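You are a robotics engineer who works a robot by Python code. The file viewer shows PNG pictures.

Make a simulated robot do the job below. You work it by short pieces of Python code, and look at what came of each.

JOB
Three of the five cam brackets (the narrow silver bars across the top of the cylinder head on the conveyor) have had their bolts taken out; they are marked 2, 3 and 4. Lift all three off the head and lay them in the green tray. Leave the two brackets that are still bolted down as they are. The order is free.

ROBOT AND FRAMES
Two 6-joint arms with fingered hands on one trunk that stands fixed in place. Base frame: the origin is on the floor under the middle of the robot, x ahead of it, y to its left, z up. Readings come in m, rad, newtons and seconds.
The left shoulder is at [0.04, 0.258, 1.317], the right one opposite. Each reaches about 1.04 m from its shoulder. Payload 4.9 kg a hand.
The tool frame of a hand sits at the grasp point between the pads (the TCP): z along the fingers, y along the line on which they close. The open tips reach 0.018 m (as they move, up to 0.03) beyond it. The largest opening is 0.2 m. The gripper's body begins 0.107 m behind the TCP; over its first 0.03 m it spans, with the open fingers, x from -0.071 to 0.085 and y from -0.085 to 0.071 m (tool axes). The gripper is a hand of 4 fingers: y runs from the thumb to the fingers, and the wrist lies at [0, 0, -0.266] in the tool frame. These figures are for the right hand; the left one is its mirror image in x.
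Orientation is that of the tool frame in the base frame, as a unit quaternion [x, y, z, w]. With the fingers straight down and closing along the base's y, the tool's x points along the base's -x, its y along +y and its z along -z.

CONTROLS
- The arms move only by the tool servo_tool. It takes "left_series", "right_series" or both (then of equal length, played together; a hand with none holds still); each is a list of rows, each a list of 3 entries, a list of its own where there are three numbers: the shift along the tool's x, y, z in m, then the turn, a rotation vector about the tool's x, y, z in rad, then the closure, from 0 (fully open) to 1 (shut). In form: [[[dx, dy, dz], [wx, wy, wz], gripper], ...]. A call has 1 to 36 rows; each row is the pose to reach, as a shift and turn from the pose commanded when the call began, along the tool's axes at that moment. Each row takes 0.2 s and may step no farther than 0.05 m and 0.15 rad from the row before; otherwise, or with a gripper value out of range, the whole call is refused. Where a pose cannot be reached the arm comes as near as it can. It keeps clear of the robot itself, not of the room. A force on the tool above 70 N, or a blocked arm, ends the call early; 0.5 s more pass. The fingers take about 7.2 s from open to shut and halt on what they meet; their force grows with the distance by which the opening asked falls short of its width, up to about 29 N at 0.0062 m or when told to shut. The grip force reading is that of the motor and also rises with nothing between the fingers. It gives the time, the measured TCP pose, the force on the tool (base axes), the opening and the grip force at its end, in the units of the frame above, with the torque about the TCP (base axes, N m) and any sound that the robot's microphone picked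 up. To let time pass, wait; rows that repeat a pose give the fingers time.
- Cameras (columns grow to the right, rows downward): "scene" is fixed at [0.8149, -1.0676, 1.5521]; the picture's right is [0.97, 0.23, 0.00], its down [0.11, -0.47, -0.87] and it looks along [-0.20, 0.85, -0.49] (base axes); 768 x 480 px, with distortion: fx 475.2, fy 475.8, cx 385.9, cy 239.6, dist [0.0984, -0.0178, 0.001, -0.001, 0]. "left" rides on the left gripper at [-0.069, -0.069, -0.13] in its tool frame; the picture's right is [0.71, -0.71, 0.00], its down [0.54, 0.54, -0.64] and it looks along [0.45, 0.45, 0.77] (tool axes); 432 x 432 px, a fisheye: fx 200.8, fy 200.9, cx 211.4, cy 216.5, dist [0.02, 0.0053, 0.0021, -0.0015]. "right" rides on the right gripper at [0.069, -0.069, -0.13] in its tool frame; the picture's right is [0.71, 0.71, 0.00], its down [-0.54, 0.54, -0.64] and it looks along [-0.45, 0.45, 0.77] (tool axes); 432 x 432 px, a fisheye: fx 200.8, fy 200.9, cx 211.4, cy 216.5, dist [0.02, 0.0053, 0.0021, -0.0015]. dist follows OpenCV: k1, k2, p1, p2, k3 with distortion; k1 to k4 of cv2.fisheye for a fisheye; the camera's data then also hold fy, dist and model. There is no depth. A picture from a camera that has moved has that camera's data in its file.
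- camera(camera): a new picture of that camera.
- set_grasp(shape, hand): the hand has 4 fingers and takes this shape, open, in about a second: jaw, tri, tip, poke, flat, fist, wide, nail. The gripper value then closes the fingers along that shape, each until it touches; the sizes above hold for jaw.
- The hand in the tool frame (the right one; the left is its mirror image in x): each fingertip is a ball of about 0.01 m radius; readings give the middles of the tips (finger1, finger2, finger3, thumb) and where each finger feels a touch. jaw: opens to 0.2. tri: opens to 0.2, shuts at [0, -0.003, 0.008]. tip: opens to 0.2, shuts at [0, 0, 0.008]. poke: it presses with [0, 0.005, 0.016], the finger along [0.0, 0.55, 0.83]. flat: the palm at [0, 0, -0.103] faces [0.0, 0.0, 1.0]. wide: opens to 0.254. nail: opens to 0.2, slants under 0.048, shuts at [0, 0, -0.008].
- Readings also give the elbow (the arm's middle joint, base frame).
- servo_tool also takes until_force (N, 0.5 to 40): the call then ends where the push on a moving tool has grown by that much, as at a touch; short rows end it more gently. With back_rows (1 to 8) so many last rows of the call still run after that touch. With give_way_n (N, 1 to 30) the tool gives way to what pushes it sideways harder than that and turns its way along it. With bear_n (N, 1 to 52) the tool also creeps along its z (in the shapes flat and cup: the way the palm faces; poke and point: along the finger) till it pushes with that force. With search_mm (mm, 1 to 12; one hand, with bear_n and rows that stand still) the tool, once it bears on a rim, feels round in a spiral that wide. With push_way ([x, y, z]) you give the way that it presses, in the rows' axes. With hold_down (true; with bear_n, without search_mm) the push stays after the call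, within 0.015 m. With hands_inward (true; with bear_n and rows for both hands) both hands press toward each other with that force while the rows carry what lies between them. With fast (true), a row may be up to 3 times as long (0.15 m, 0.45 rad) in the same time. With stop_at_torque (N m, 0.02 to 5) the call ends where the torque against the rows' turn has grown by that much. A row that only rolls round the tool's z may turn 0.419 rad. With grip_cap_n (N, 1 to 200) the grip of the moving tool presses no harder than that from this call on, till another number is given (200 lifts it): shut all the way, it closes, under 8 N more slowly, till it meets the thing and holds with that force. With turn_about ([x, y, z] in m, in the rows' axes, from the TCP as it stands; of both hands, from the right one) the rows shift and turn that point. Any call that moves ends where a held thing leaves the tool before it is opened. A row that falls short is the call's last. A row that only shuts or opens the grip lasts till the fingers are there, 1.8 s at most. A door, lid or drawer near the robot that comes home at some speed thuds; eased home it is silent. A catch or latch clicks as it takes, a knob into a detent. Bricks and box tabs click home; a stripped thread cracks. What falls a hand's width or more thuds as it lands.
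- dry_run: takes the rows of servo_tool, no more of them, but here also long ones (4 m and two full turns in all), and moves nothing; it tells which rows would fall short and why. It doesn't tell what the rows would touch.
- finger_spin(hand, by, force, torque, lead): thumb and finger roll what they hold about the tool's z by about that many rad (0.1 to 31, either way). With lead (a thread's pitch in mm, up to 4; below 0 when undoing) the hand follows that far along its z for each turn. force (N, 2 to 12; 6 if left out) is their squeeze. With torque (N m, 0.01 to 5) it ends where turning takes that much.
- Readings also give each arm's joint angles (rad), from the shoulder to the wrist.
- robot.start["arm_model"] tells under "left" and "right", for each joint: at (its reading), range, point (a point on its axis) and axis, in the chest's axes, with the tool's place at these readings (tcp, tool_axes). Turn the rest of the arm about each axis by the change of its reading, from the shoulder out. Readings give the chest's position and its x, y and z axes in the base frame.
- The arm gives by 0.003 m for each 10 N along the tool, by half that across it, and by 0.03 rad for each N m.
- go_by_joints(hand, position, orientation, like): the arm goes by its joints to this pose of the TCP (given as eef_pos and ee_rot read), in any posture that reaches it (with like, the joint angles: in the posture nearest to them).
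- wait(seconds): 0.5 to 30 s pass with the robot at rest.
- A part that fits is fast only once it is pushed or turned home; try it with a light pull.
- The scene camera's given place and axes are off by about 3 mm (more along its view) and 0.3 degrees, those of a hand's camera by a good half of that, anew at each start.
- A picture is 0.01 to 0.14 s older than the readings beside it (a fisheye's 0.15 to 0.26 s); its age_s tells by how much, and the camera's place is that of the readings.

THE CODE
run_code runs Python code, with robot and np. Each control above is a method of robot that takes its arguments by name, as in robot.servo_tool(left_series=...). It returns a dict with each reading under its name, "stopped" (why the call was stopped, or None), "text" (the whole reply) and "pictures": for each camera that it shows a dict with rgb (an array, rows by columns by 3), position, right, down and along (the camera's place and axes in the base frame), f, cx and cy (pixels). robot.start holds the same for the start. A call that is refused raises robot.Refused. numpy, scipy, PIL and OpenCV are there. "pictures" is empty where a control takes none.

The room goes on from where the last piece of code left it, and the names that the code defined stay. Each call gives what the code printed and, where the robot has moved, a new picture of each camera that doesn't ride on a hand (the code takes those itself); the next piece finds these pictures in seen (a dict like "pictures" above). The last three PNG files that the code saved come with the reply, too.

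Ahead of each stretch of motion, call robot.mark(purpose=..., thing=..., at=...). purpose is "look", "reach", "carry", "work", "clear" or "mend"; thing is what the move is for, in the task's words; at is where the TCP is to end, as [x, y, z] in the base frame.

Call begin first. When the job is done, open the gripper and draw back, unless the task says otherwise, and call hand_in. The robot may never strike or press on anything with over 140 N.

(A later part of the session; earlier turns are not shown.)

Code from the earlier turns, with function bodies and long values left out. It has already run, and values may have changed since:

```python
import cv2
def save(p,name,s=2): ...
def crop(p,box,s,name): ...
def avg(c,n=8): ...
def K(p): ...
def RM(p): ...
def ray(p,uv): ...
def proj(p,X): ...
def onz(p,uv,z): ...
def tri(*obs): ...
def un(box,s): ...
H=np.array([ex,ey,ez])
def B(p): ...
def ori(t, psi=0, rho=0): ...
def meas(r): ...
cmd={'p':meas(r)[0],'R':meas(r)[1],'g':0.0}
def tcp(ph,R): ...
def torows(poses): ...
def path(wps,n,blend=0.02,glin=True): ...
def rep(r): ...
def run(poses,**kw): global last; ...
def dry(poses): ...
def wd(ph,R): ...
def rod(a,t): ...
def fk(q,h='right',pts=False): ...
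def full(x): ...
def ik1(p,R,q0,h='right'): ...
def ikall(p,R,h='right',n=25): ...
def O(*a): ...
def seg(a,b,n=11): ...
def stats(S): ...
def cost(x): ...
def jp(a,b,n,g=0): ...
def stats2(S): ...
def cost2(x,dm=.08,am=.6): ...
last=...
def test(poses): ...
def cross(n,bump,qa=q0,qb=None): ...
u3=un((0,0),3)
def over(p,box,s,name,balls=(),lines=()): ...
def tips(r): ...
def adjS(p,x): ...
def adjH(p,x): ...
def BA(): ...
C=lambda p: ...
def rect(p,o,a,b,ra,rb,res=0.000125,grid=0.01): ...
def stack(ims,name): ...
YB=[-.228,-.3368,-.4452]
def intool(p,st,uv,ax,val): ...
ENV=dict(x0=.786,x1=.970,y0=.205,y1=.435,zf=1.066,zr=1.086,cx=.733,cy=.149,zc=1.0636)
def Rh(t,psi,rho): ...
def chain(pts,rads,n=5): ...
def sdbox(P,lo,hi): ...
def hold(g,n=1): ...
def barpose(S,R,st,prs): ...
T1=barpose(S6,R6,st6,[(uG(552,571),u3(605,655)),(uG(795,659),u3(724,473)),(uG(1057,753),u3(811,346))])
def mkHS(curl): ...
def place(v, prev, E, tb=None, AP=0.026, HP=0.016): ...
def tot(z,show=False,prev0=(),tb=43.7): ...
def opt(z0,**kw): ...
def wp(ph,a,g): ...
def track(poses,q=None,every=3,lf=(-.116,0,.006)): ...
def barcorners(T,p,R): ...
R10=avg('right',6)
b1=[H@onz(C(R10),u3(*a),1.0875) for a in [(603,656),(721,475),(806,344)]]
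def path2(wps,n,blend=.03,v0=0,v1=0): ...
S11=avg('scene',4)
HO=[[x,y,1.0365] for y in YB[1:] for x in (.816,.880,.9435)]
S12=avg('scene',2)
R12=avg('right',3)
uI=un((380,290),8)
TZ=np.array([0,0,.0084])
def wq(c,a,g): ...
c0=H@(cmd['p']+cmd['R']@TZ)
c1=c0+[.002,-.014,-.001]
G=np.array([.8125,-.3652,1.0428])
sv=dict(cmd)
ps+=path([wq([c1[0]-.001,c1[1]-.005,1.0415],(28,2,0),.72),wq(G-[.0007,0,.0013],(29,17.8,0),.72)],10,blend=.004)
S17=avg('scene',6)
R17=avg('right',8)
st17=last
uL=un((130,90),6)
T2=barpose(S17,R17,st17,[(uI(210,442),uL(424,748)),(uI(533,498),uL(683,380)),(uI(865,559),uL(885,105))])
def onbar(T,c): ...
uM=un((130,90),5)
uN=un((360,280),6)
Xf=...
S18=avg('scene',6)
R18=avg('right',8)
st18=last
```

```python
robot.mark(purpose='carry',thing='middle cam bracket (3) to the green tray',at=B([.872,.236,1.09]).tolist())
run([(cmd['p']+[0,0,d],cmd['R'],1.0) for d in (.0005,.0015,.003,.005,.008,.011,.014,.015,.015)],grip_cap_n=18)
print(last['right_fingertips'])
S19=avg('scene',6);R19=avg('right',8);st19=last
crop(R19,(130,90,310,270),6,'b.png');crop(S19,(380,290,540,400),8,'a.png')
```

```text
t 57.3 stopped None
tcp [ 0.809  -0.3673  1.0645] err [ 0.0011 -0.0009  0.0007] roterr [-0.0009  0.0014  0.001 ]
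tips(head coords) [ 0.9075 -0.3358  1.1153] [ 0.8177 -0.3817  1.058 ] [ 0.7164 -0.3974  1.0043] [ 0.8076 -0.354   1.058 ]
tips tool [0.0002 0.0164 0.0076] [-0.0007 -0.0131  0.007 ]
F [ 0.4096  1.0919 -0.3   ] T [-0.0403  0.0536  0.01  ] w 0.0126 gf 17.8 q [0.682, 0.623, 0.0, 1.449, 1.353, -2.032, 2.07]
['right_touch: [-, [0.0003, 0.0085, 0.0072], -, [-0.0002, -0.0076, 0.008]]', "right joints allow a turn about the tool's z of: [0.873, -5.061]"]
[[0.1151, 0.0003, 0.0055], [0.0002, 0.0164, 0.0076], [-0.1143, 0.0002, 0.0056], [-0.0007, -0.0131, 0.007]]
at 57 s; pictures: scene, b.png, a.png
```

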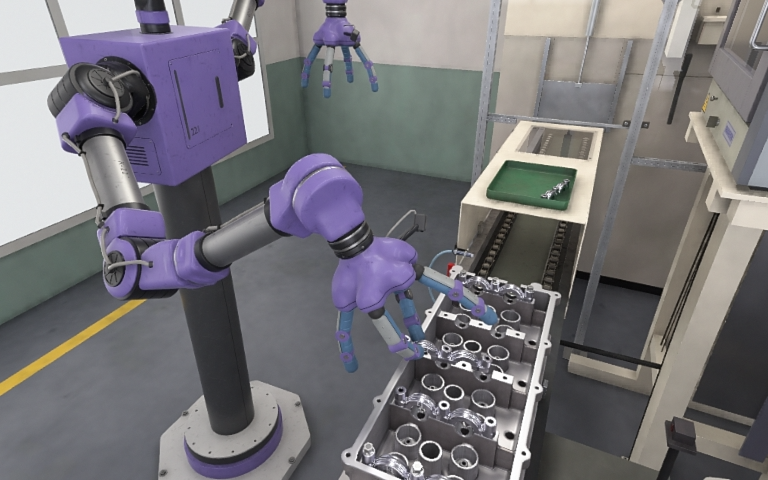

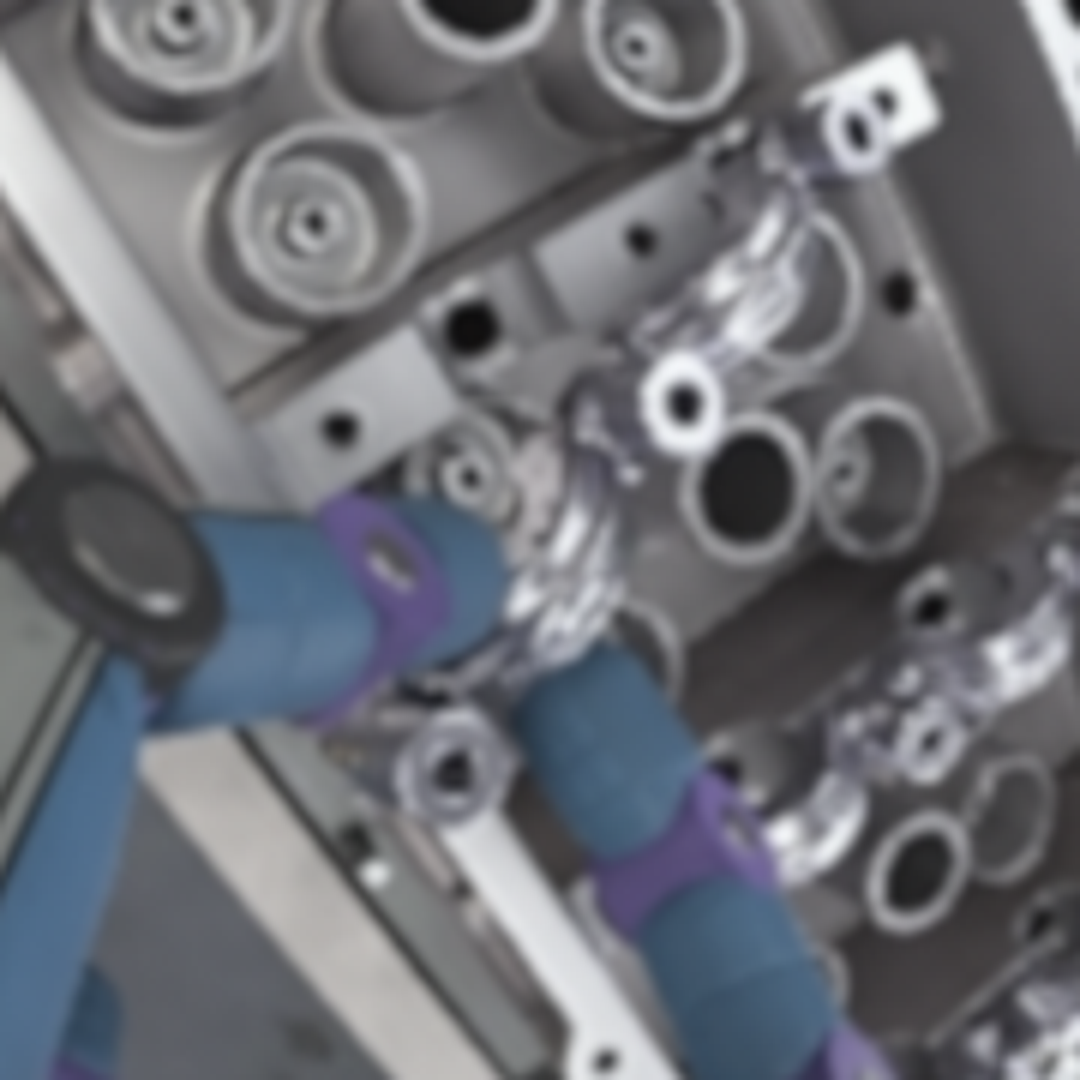

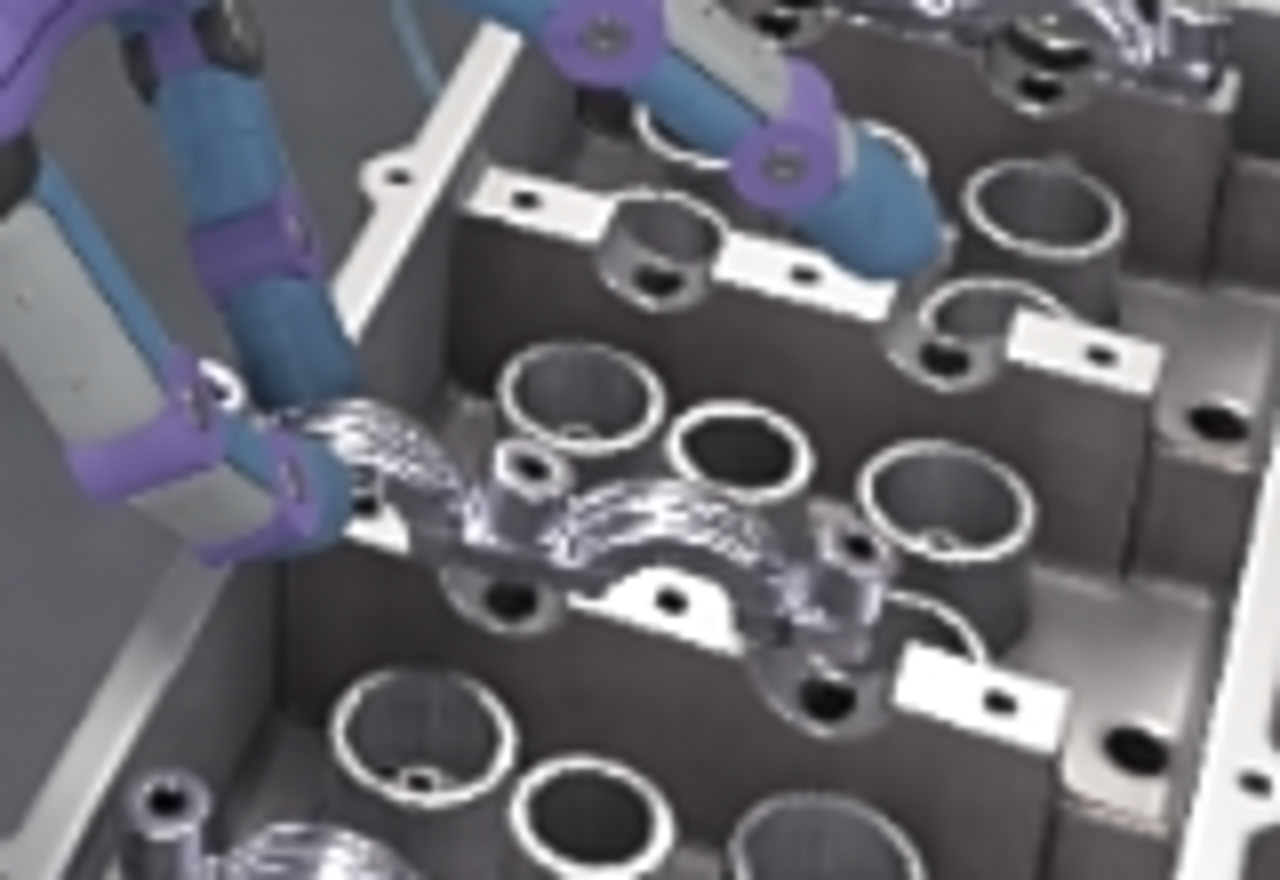

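```python
def full3(T): return np.array([2*T[0]-T[1],T[0],T[1]])
Ta=full3(barpose(S18,R18,st18,[(uI(531,509),uL(695,401)),(uI(861,565),uL(890,117))]))
T2=full3(barpose(S19,R19,st19,[(uI(531,467),uL(682,402)),(uI(857,546),uL(857,131))]))
print(onbar(Ta,[0,.0008,.0077]),onbar(T2,[0,.0008,.0075]))
r=robot.wait(seconds=1.0);rep(r)
R20=avg('right',6)
def shift(a,b,uv,h=7):
    u,v=int(round(uv[0])),int(round(uv[1]));g=lambda p:cv2.cvtColor(p['rgb'],cv2.COLOR_RGB2GRAY)
    return cv2.calcOpticalFlowPyrLK(g(a),g(b),np.float32([[uv]]),None,winSize=(2*h+1,2*h+1),maxLevel=1)[0][0,0]-uv
print([shift(R19,R20,uL(*a),5) for a in [(455,770),(682,402),(857,131)]])
```

```text
[0.0006, 0.0011]
holes [[ 0.856  -0.3546  1.0436]
 [ 0.9157 -0.334   1.036 ]] len 0.06362186167071271 pitch -6.796868828067316 yaw 19.00190451516302
tool [[0.0383 0.0019 0.0295]
 [0.0899 0.0006 0.0666]]
[0.0003, 0.0008]
holes [[ 0.8548 -0.3533  1.0524]
 [ 0.9142 -0.3334  1.0394]] len 0.06401166168416889 pitch -11.694990483931722 yaw 18.516695997265142
tool [[ 0.036   0.0007  0.0338]
 [ 0.0846 -0.      0.0754]]
(array([-0.0122,  0.002 ,  0.0174]), 0.0212) (array([-0.0124,  0.0004,  0.0185]), 0.0223)
t 58.3 stopped None
tcp [ 0.8089 -0.3674  1.0645] err [ 0.001  -0.001   0.0007] roterr [-0.0009  0.0014  0.001 ]
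tips(head coords) [ 0.9074 -0.336   1.1153] [ 0.8176 -0.3818  1.058 ] [ 0.7163 -0.3975  1.0043] [ 0.8075 -0.3541  1.058 ]
tips tool [0.0002 0.0164 0.0076] [-0.0007 -0.0131  0.007 ]
F [ 0.3113  1.0738 -0.7   ] T [-0.0323  0.0652  0.02  ] w 0.0126 gf 17.5 q [0.682, 0.623, 0.0, 1.449, 1.353, -2.032, 2.07]
['right_mean force: [-0.23, 0.04, -0.94]', 'right_touch: [-, [0.0, 0.0088, 0.0064], -, [0.0002, -0.0074, 0.0085]]']
[array([-0.0036, -0.0088]), array([-0.042 ,  0.0064]), array([-0.1565,  0.0616])]
at 58 s; pictures: scene
```

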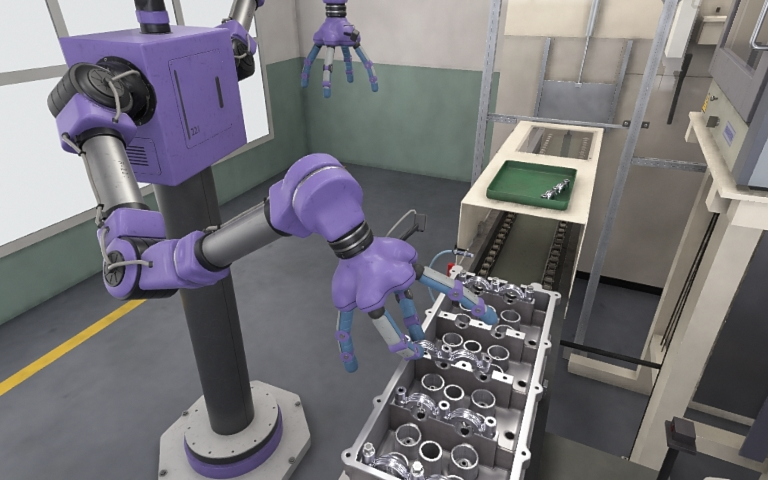

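```python
PZ=np.array([0,.0005,.0075])
print(intool(S19,st19,uI(291,480),0,.011),intool(S19,st19,uI(200,405),0,.011),intool(R19,st19,uL(390,558),0,.011),intool(R19,st19,uL(125,555),0,.013))
def mkHS(curl):
    a=np.array([(-.057,0,-.107),(-.101,0,-.064),(-.128,0,-.033),(-.144,0,-.012)]);b=np.array([(-.057,0,-.107),(-.094,0,-.057),(-.110,0,-.020),(-.115,0,.006)])
    return np.concatenate([chain([(0,.055,-.107),(0,.062,-.044),(0,.043,-.007),(0,.019,.008)],[.012,.013,.012,.011]),chain([(0,-.055,-.107),(0,-.059,-.046),(0,-.034,-.013),(0,-.018,.008)],[.012,.013,.012,.011]),
 chain(a+(b-a)*curl,[.013,.013,.012,.011]),np.array([[.055*np.cos(a),.055*np.sin(a),-.122,.018] for a in np.arange(8)*np.pi/4])])
HS=mkHS(1);place.__defaults__=(None,.0275,.018);ENV['zf']=1.0655
prev=[(np.array([.910,.205,1.0655]),Rh(0,73.5,0)[0])]
sol=opt([[.872,.236,38,75,-18,2],[.83,.235,30,70,0,2]],prev0=prev,tb=40.6)
for v in ([.872,.234,38.5,75,-18,0],[.874,.235,38,76,-21,0]): print(place(v,prev,ENV,40.6)[:2])
```

```text
[ 0.011   0.0428 -0.014 ] [ 0.011   0.0581 -0.0469] [ 0.011  -0.0297 -0.0183] [ 0.013  -0.0568 -0.0519]
1.6973577895298222
[  0.875   0.239  39.66   80.432 -18.941   2.   ] z 1.0869 h 0.0022 {'cover': 0.005, 'wallx': 0.0113, 'wally': 0.0133, 'wallX': 0.0501, 'floor': 0.008, 'in': 0.0126, 'b0': 0.0049} 0.0
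[ 0.829  0.234 29.282 68.404 -5.298  2.487] z 1.089 h 0.006 {'cover': 0.005, 'wallx': 0.0049, 'wally': 0.0103, 'wallX': 0.0916, 'floor': 0.0144, 'in': 0.0072, 'b0': 0.0303, 'b1': 0.0049} -0.0
({'cover': np.float64(0.008831892218761723), 'wallx': np.float64(0.012140300752844614), 'wally': np.float64(0.017654127972728306), 'wallX': np.float64(0.0543539643552681), 'floor': np.float64(0.010446191327156514), 'in': np.float64(0.006915179795711408), 'b0': np.float64(0.006969767224247709)}, np.float64(0.009289106822724214))
({'cover': np.float64(0.008296687576162321), 'wallx': np.float64(0.010699331294624843), 'wally': np.float64(0.016873017080765274), 'wallX': np.float64(0.05452071211564517), 'floor': np.float64(0.010463174243772407), 'in': np.float64(0.007725168946272566), 'b0': np.float64(0.007598301259679977)}, np.float64(0.012739781543439688))
at 58 s; pictures: none, as the robot has not moved
```

```python
v2=[.8745,.235,39.5,78,-19.5,0];print(place(v2,prev,ENV,40.6)[:2]);a=tuple(v2[2:5])
c=H@(cmd['p']+cmd['R']@PZ)
ps=path([wp([c[0],c[1]+.005,1.115],(34,18,0),1),wp([.815,-.28,1.165],(39,20,0),1),wp([.845,.06,1.17],(40,60,-13),1),wp([.873,.228,1.15],a,1),wp([v2[0],v2[1],1.116],a,1)],32,blend=.018)
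track(ps,every=2)
print(np.array([barcorners(T2,p,R)[:,2].min() for p,R,g in ps]).round(3))
t_=test(ps+[wp([v2[0],v2[1],1.082],a,1)]);print(t_)
if t_=='OK':
    run(ps+[ps[-1]],grip_cap_n=20)
    S21=avg('scene',6);R21=avg('right',8);st21=last
    print([shift(R19,R21,uL(*k),4) for k in [(455,770),(682,402),(857,131)]]);print(barcorners(T2,*meas(last)))
    rim=[B([x,y,1.0885]) for x,y in [(.784,.1975),(.967,.1975),(.967,.432)]]
    over(C(R21),(0,0,432,432),3,'b.png',[(meas(last)[0]+meas(last)[1]@t,.003) for t in T2]+[(B(k),.003) for k in b1],[rim]);crop(S21,(440,110,620,260),6,'a.png')
```

```text
({'cover': np.float64(0.008407479940521519), 'wallx': np.float64(0.01028704737603585), 'wally': np.float64(0.012805648372485068), 'wallX': np.float64(0.051371390833499384), 'floor': np.float64(0.00814969593079162), 'in': np.float64(0.008440903370828756), 'b0': np.float64(0.004677762650871796)}, np.float64(0.007362637584725662))
0 [ 0.68  0.63  0.    1.46  1.36 -2.03  2.07] 0.0 pinch [ 0.812 -0.366  1.06 ] low finger [ 0.714 -0.396  1.004]
2 [ 0.69  0.64  0.    1.48  1.38 -2.03  2.09] 0.0 pinch [ 0.812 -0.364  1.078] low finger [ 0.716 -0.394  1.02 ]
4 [ 0.7   0.66  0.    1.52  1.41 -2.04  2.12] 0.0 pinch [ 0.812 -0.357  1.109] low finger [ 0.719 -0.387  1.046]
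6 [ 0.73  0.61  0.    1.58  1.4  -2.07  2.16] 0.0 pinch [ 0.813 -0.324  1.138] low finger [ 0.724 -0.354  1.07 ]
8 [ 0.77  0.52  0.    1.62  1.36 -2.11  2.19] 0.0 pinch [ 0.816 -0.277  1.162] low finger [ 0.73 -0.31  1.09]
10 [ 0.8   0.4   0.    1.62  1.3  -2.14  2.11] 0.0 pinch [ 0.82  -0.222  1.166] low finger [ 0.741 -0.265  1.093]
12 [ 0.82  0.28  0.    1.59  1.23 -2.15  2.  ] 0.0 pinch [ 0.825 -0.167  1.167] low finger [ 0.753 -0.22   1.093]
14 [ 0.86  0.16  0.    1.55  1.15 -2.14  1.88] 0.0 pinch [ 0.83  -0.111  1.168] low finger [ 0.767 -0.174  1.094]
16 [ 0.89  0.06  0.    1.49  1.08 -2.11  1.75] 0.0 pinch [ 0.835 -0.055  1.168] low finger [ 0.781 -0.127  1.095]
18 [ 0.93 -0.04  0.    1.4   1.   -2.06  1.61] 0.0 pinch [0.84  0.001 1.169] low finger [ 0.797 -0.078  1.096]
20 [ 0.99 -0.12  0.    1.29  0.93 -1.99  1.47] 0.0 pinch [0.845 0.057 1.169] low finger [ 0.813 -0.029  1.097]
22 [ 1.04 -0.18  0.    1.15  0.86 -1.87  1.32] 0.0 pinch [0.854 0.112 1.164] low finger [0.833 0.022 1.093]
24 [ 1.12 -0.23  0.    0.97  0.8  -1.73  1.16] 0.0 pinch [0.862 0.164 1.158] low finger [0.853 0.072 1.087]
26 [ 1.21 -0.26  0.    0.76  0.76 -1.59  1.02] 0.0 pinch [0.87  0.208 1.151] low finger [0.87  0.115 1.082]
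28 [ 1.26 -0.27  0.    0.63  0.73 -1.48  0.93] 0.0 pinch [0.873 0.229 1.134] low finger [0.877 0.136 1.065]
30 [ 1.25 -0.28  0.    0.59  0.72 -1.43  0.9 ] 0.0 pinch [0.874 0.234 1.118] low finger [0.879 0.141 1.049]
31 [ 1.25 -0.28  0.    0.59  0.72 -1.42  0.9 ] 0.0 pinch [0.874 0.235 1.116] low finger [0.879 0.142 1.047]
max joint step 0.10505329413690934
[1.019 1.027 1.04  1.057 1.076 1.094 1.11  1.127 1.14  1.144 1.145 1.146
 1.147 1.148 1.148 1.149 1.149 1.149 1.149 1.149 1.148 1.146 1.143 1.14
 1.136 1.133 1.129 1.122 1.112 1.102 1.096 1.094]
OK
t 65.1 stopped None
tcp [0.8707 0.2303 1.1241] err [-0.0004 -0.0006  0.0028] roterr [ 0.0033 -0.0075 -0.0014]
tips(head coords) [0.8673 0.3251 1.1895] [0.8888 0.2315 1.1243] [0.8789 0.1423 1.0513] [0.8615 0.2363 1.1142]
tips tool [0.0002 0.0164 0.0076] [-0.0007 -0.0131  0.007 ]
F [-1.4212 -0.5659 -0.4   ] T [-0.0233  0.0161  0.03  ] w 0.0126 gf 19.6 q [1.244, -0.278, 0.0, 0.607, 0.717, -1.431, 0.897]
['right_touch: [-, [-0.0004, 0.0092, 0.0075], -, [-0.0002, -0.006, 0.008]]', "right joints allow a turn about the tool's z of: [2.094, -3.84]"]
[array([ 0.1343, -0.2632]), array([-0.9138, -1.3419]), array([ 23.2747, -25.3519])]
[[0.8823 0.2053 1.1047]
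 [0.8751 0.2072 1.1254]
 [0.8685 0.2081 1.0996]
 [0.8613 0.21   1.1203]
 [0.9113 0.3433 1.1023]
 [0.904  0.3452 1.123 ]
 [0.8974 0.3461 1.0972]
 [0.8902 0.348  1.1179]]
at 65 s; pictures: scene, b.png, a.png
```

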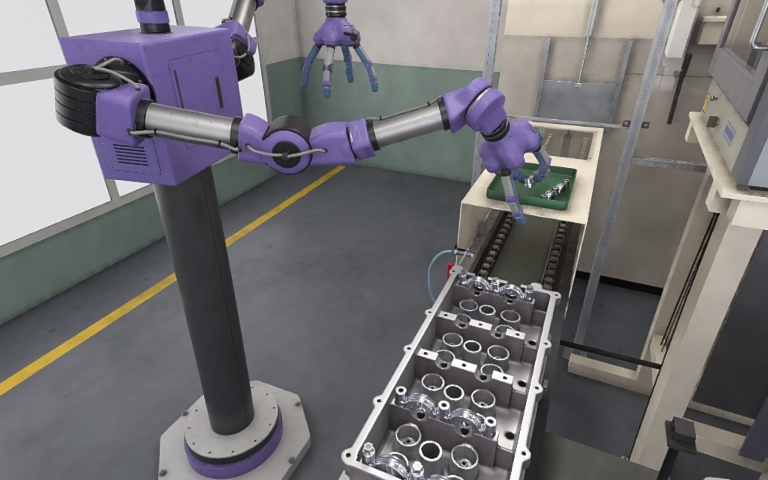

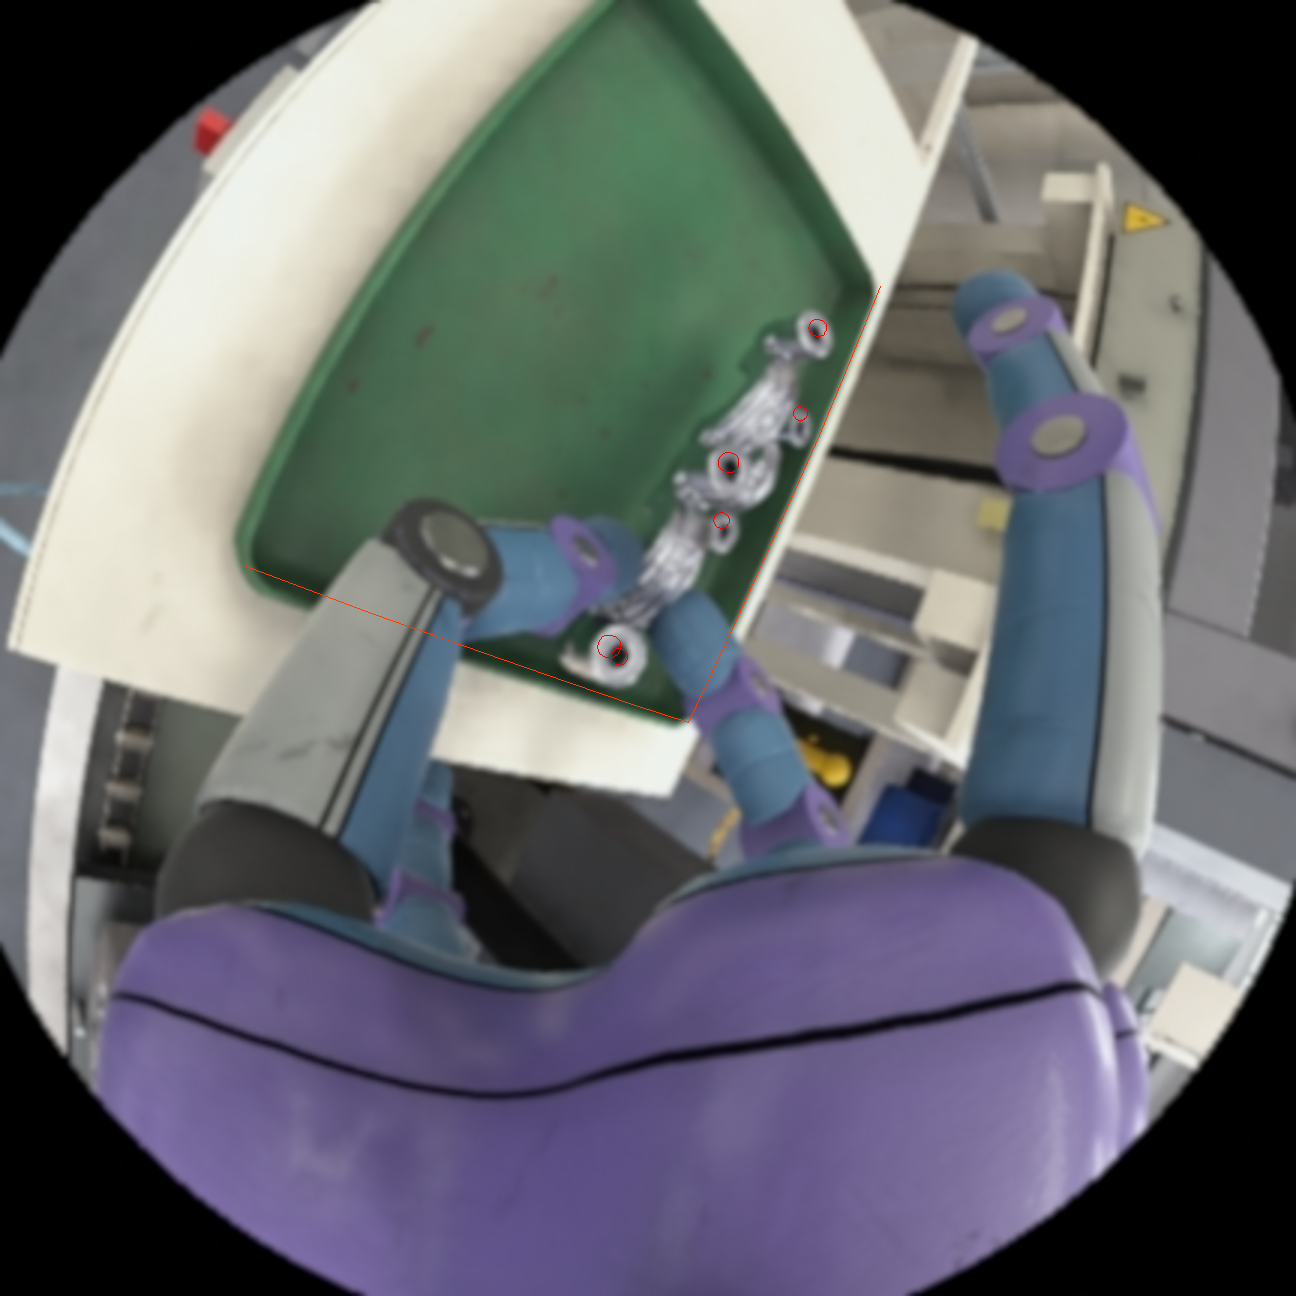

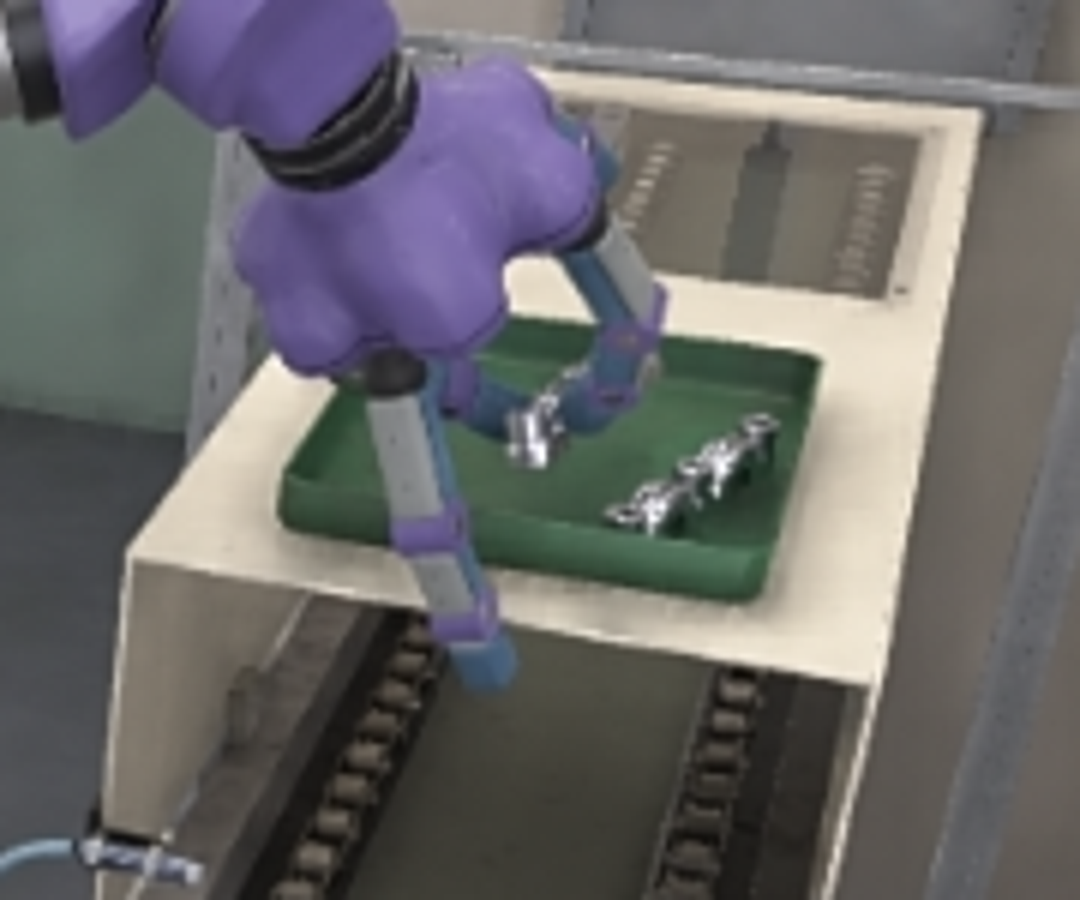

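```python
print([H@onz(C(R21),u3(*k),1.0875) for k in [(722,533),(797,427)]])
print([H@tri((C(R21),u3(*k)),(C(R10),u3(*j)),(C(S11),un((450,130),7)(*s_)))[0] for k,j,s_ in [((722,533),(721,475),(738,405)),((797,427),(806,344),(816,350))]])
run([wp([v2[0]-.0005,v2[1],z],a,1) for z in (1.112,1.107,1.102,1.097,1.092,1.088,1.0855,1.084)],until_force=3)
print(barcorners(T2,*meas(last)))
S22=avg('scene',4);R22=avg('right',6)
save(R22,'b.png',2);crop(S22,(440,110,620,260),6,'a.png')
```

```text
[array([0.9346, 0.2717, 1.0875]), array([0.9508, 0.3317, 1.0875])]
[array([0.9328, 0.2737, 1.0881]), array([0.9512, 0.3355, 1.0878])]
t 67.2 stopped None
tcp [0.8702 0.2289 1.0929] err [-0.0005 -0.0019  0.0036] roterr [ 0.0033 -0.0075 -0.0014]
tips(head coords) [0.8668 0.3238 1.1583] [0.8882 0.2285 1.0932] [0.8783 0.141  1.0201] [0.8609 0.235  1.083 ]
tips tool [-0.0011  0.0168  0.0066] [-0.0007 -0.0131  0.007 ]
F [-0.3492  0.2409 -2.    ] T [-0.0528  0.0106  0.02  ] w 0.0123 gf 20.1 q [1.197, -0.276, 0.0, 0.614, 0.7, -1.389, 0.862]
['right_touch: [-, [-0.0007, 0.0092, 0.0069], -, [-0.0001, -0.0072, 0.0079]]', "right joints allow a turn about the tool's z of: [2.094, -3.84]"]
[[0.8818 0.204  1.0735]
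 [0.8745 0.2059 1.0942]
 [0.8679 0.2068 1.0684]
 [0.8607 0.2087 1.0891]
 [0.9107 0.342  1.0711]
 [0.9034 0.3439 1.0918]
 [0.8969 0.3448 1.066 ]
 [0.8896 0.3467 1.0867]]
at 67 s; pictures: scene, b.png, a.png
```

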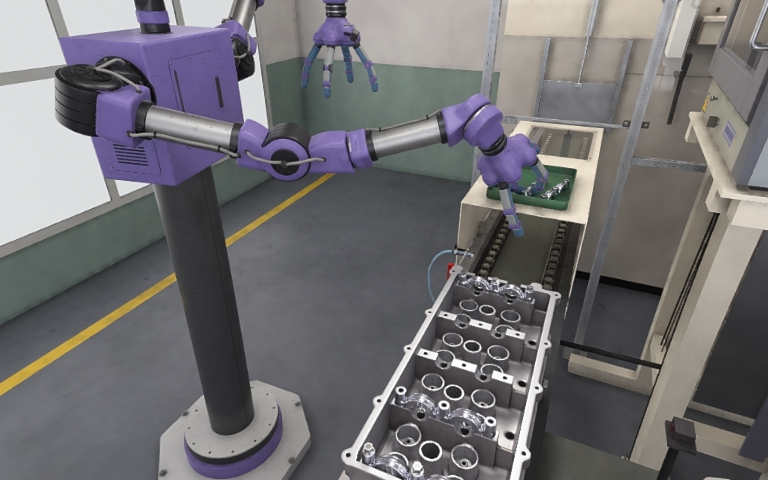

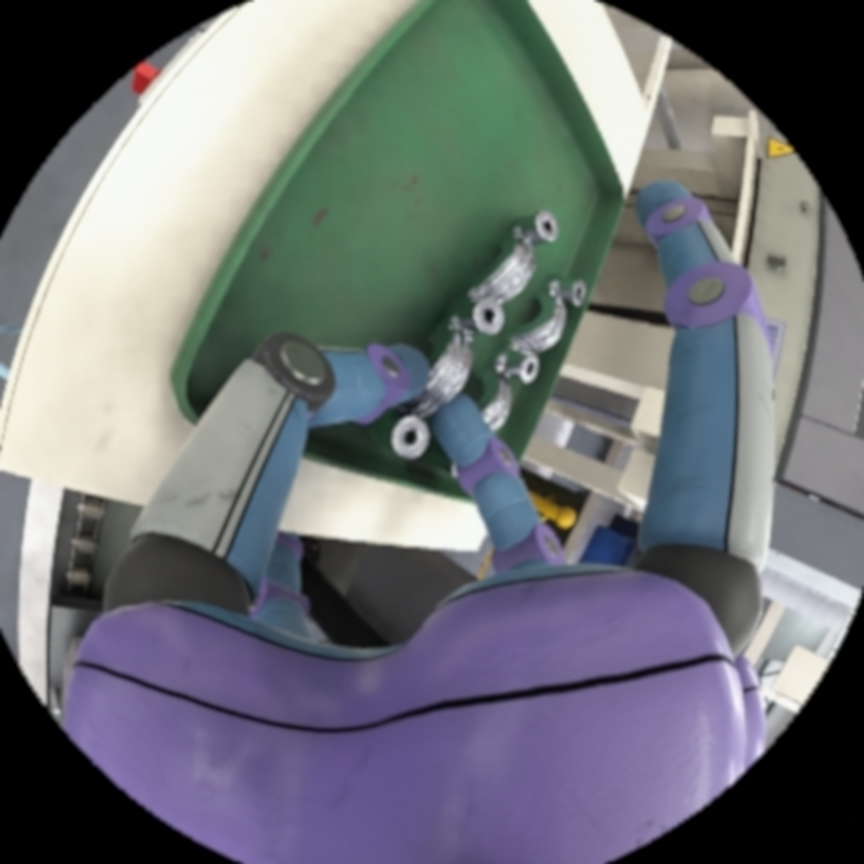

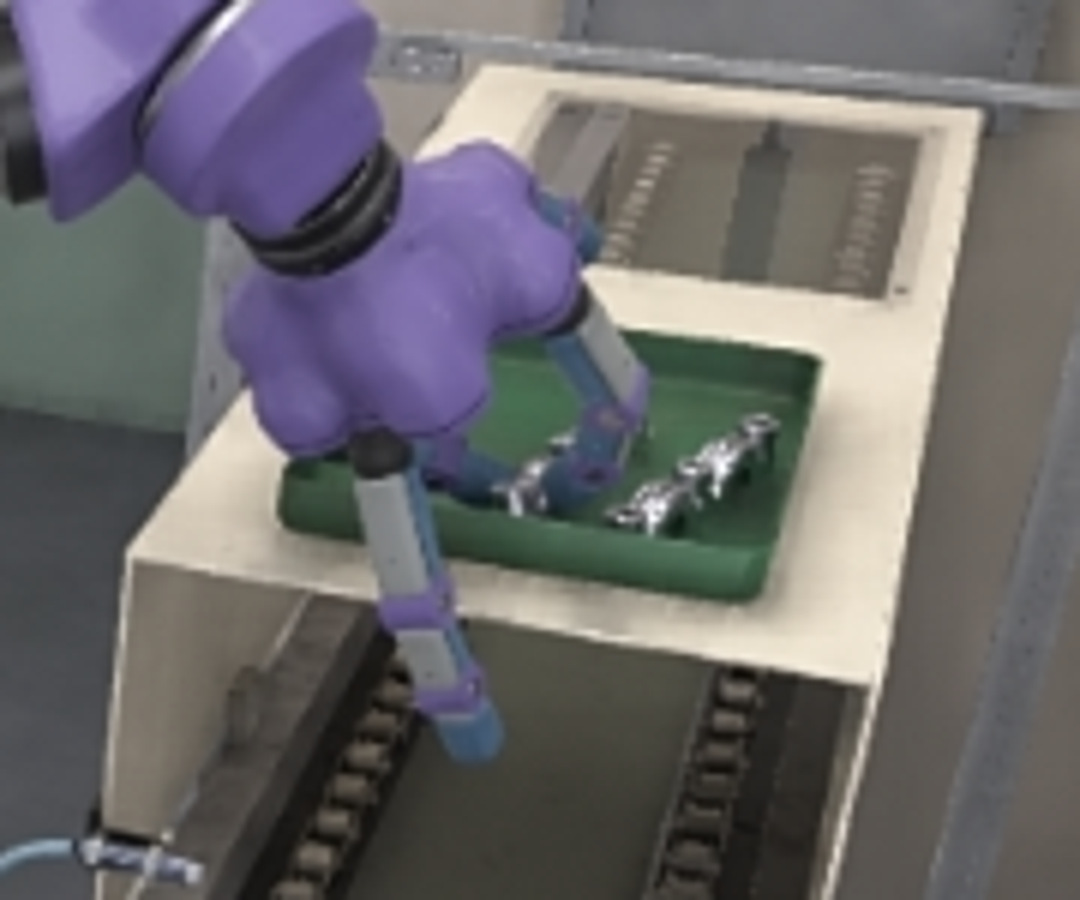

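```python
robot.mark(purpose='clear',thing='middle cam bracket (3) in the green tray',at=B([.87,.21,1.14]).tolist())
p0=cmd['p'].copy();R_=cmd['R']
run([(p0+[0,0,dz],R_,g) for dz,g in [(-.0015,1),(-.0015,.93),(-.001,.905),(.001,.885),(.002,.885)]])
print(last['right_fingertips'])
S23=avg('scene',4);R23=avg('right',6)
save(R23,'b.png',3);crop(S23,(440,110,620,260),6,'a.png')
```

```text
t 68.9 stopped None
tcp [0.8712 0.2304 1.0938] err [ 0.0006 -0.0005  0.0025] roterr [ 0.0019 -0.0063 -0.0013]
tips(head coords) [0.8656 0.3316 1.1692] [0.8941 0.231  1.095 ] [0.8779 0.1308 1.0184] [0.8545 0.2381 1.0819]
tips tool [0.0001 0.0213 0.0084] [-0.0002 -0.021   0.0065]
F [-0.3573 -0.2689  0.2   ] T [-0.0215  0.0062  0.01  ] w 0.0228 gf 0.1 q [1.204, -0.276, 0.0, 0.604, 0.7, -1.384, 0.86]
["right joints allow a turn about the tool's z of: [2.094, -3.84]"]
[[0.1263, 0.0004, 0.0009], [0.0001, 0.0213, 0.0084], [-0.1251, 0.0003, 0.0005], [-0.0002, -0.021, 0.0065]]
at 69 s; pictures: scene, b.png, a.png
```

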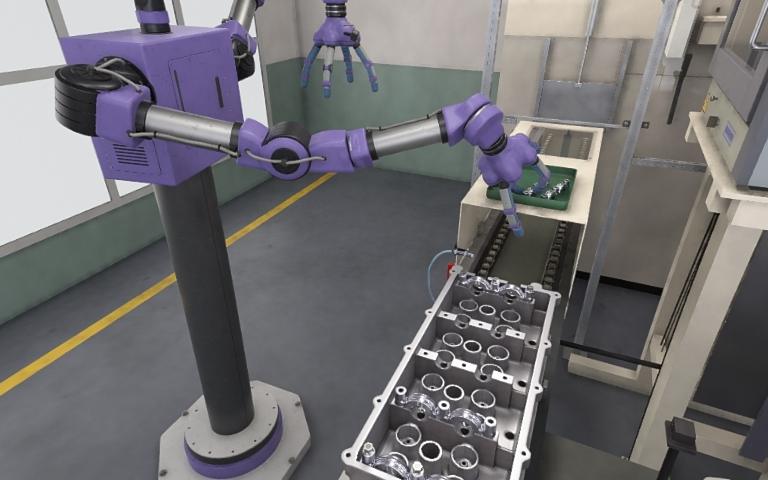

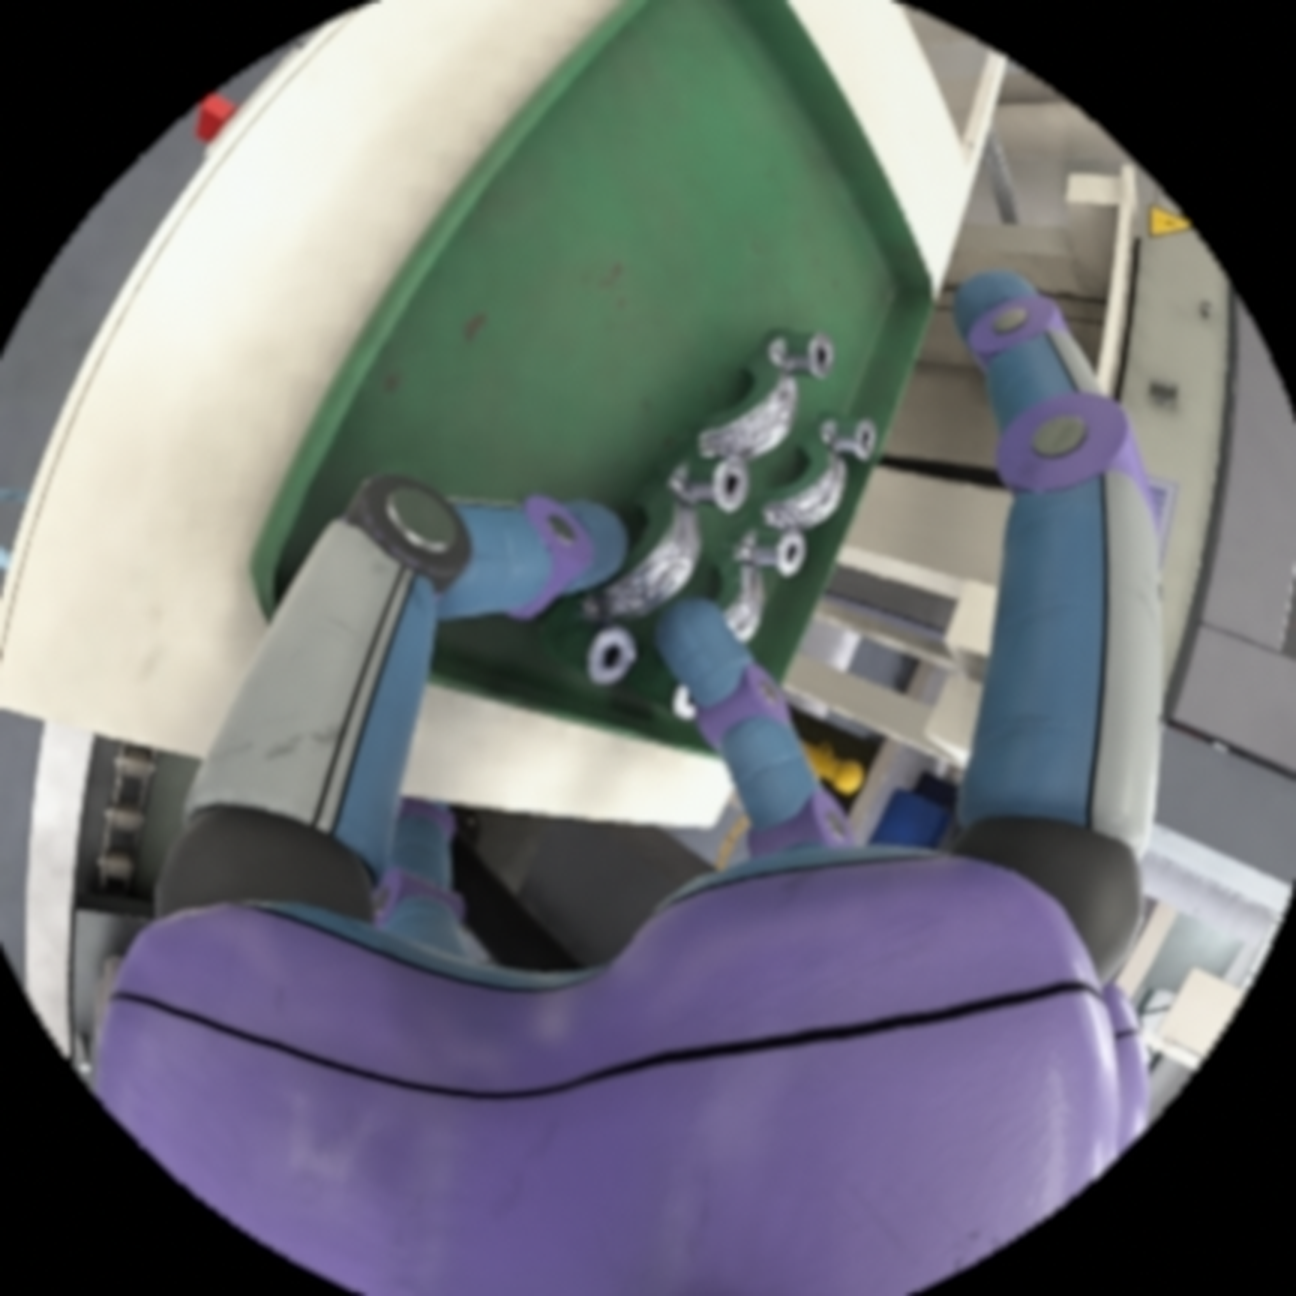

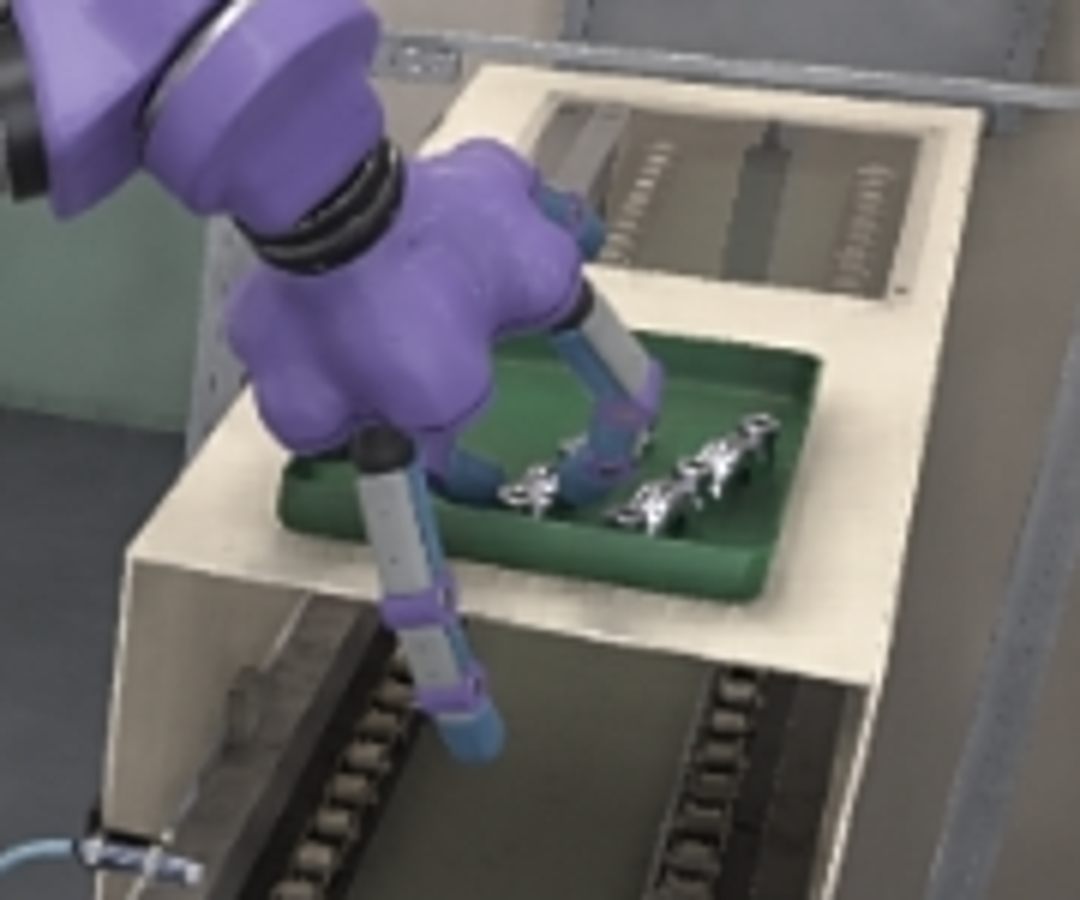

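```python
b2=[H@onz(C(R23),u3(*k),1.088) for k in [(612,656),(731,484),(821,355)]];print(b2)
d=b2[2]-b2[0];ps2=np.degrees(np.arctan2(d[1],d[0]));d/=np.linalg.norm(d);c=b2[1]-.0715*d;c[2]=1.0655;print(ps2,c)
prev2=prev+[(c,Rh(0,ps2,0)[0])]
for tb in (31,34,37): opt([[.829,.234,30,69,-5,2]],prev0=prev2,tb=tb)
```

```text
[array([0.8763, 0.2127, 1.088 ]), array([0.8915, 0.275 , 1.088 ]), array([0.9065, 0.3373, 1.088 ])]
76.38703816711302 [0.8746 0.2055 1.0655]
0.6656032895748758
[ 0.831  0.233 28.791 65.691 -7.259  2.   ] z 1.0887 h 0.0053 {'cover': 0.005, 'wallx': 0.0049, 'wally': 0.0095, 'wallX': 0.0912, 'floor': 0.0134, 'in': 0.006, 'b0': 0.0296, 'b1': 0.0049} 0.0046
0.735178202845249
[ 0.828  0.231 31.387 65.676 -4.849  2.   ] z 1.0892 h 0.0063 {'cover': 0.005, 'wallx': 0.0049, 'wally': 0.0074, 'wallX': 0.0931, 'floor': 0.0148, 'in': 0.005, 'b0': 0.0312, 'b1': 0.0049} 0.0101
0.8171968827845525
[ 0.832  0.232 34.273 65.786 -6.767  2.   ] z 1.0897 h 0.0066 {'cover': 0.0049, 'wallx': 0.005, 'wally': 0.0086, 'wallX': 0.0912, 'floor': 0.0146, 'in': 0.0054, 'b0': 0.0296, 'b1': 0.0049} 0.0203
at 69 s; pictures: none, as the robot has not moved
```

```python
pre=[wp([.874,.2345,1.092],a,.885),wp([.873,.231,1.103],a,.885),wp([.871,.223,1.120],a,.87)]
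sv=dict(cmd);cmd.update(p=pre[-1][0],R=pre[-1][1],g=pre[-1][2])
ps=pre+path2([wp([.865,.18,1.16],(39,73,-17),.77),wp([.845,.03,1.165],(37,48,-10),.77),wp([.83,-.40,1.14],(29,0,0),.77),wp([.8355,YB[2],1.058],(28,0,0),.77)],26,v0=.6)
cmd.update(sv);track(ps,every=2,lf=(-.144,0,-.012));t_=test(ps+[wp([.8355,YB[2],1.028],(28,0,0),.77)]);print(t_)
if t_=='OK':
    robot.mark(purpose='reach',thing='last loose cam bracket',at=B([.832,YB[2],1.038]).tolist())
    run(ps+[ps[-1]])
    S24=avg('scene',4);R24=avg('right',6);st24=last
    over(C(R24),(130,90,310,270),6,'b.png',[(t,.01) for t in tips(last)]+[(B(k),.003) for k in HO[3:]]);crop(S24,(450,130,610,240),6,'a.png')
```

```text
0 [ 1.22 -0.28  0.    0.59  0.7  -1.39  0.87] 0.0 pinch [0.874 0.234 1.092] low finger [0.873 0.108 1.02 ]
2 [ 1.21 -0.27  0.    0.68  0.74 -1.49  0.92] 0.0 pinch [0.871 0.223 1.12 ] low finger [0.87  0.097 1.048]
4 [ 1.16 -0.25  0.    0.85  0.77 -1.66  1.09] 0.0 pinch [0.866 0.187 1.147] low finger [0.852 0.062 1.075]
6 [ 1.09 -0.21  0.    1.06  0.79 -1.82  1.31] 0.0 pinch [0.859 0.134 1.161] low finger [0.824 0.013 1.088]
8 [ 1.01 -0.17  0.    1.23  0.81 -1.97  1.54] 0.0 pinch [0.851 0.071 1.164] low finger [ 0.79  -0.04   1.092]
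10 [ 0.96 -0.1   0.    1.36  0.86 -2.09  1.74] 0.0 pinch [0.845 0.006 1.163] low finger [ 0.764 -0.092  1.093]
12 [ 0.93  0.    0.    1.43  0.94 -2.16  1.89] 0.0 pinch [ 0.842 -0.058  1.16 ] low finger [ 0.747 -0.144  1.091]
14 [ 0.9   0.11  0.    1.48  1.02 -2.22  2.02] 0.0 pinch [ 0.84  -0.123  1.156] low finger [ 0.733 -0.195  1.089]
16 [ 0.88  0.23  0.    1.5   1.1  -2.25  2.15] 0.0 pinch [ 0.838 -0.188  1.152] low finger [ 0.72  -0.244  1.088]
18 [ 0.87  0.34  0.    1.5   1.17 -2.26  2.25] 0.0 pinch [ 0.835 -0.253  1.149] low finger [ 0.71  -0.293  1.087]
20 [ 0.86  0.46  0.    1.47  1.22 -2.26  2.34] 0.0 pinch [ 0.833 -0.318  1.145] low finger [ 0.702 -0.34   1.087]
22 [ 0.86  0.55  0.    1.42  1.25 -2.22  2.38] 0.0 pinch [ 0.831 -0.381  1.136] low finger [ 0.696 -0.387  1.082]
24 [ 0.81  0.62  0.    1.36  1.22 -2.1   2.32] 0.0 pinch [ 0.833 -0.421  1.101] low finger [ 0.697 -0.42   1.049]
26 [ 0.76  0.64  0.    1.32  1.2  -2.01  2.24] 0.0 pinch [ 0.835 -0.439  1.069] low finger [ 0.699 -0.438  1.019]
28 [ 0.75  0.65  0.    1.31  1.19 -1.97  2.22] 0.0 pinch [ 0.836 -0.445  1.058] low finger [ 0.699 -0.445  1.008]
max joint step 0.11544382516492413
OK
t 75.0 stopped None
tcp [ 0.8322 -0.4447  1.0664] err [0.0003 0.     0.0018] roterr [ 0.0017 -0.004   0.0023]
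tips(head coords) [ 0.9539 -0.4449  1.1452] [ 0.8356 -0.4777  1.0596] [ 0.6979 -0.4442  1.0084] [ 0.8365 -0.4123  1.0594]
tips tool [-0.0003  0.033   0.0075] [ 0.0005 -0.0323  0.0083]
F [-0.8753 -0.7707  0.5   ] T [0.0179 0.0134 0.01  ] w 0.0459 gf 0.1 q [0.75, 0.651, 0.0, 1.309, 1.189, -1.967, 2.211]
["right joints allow a turn about the tool's z of: [0.698, -5.061]"]
at 75 s; pictures: scene, b.png, a.png
```

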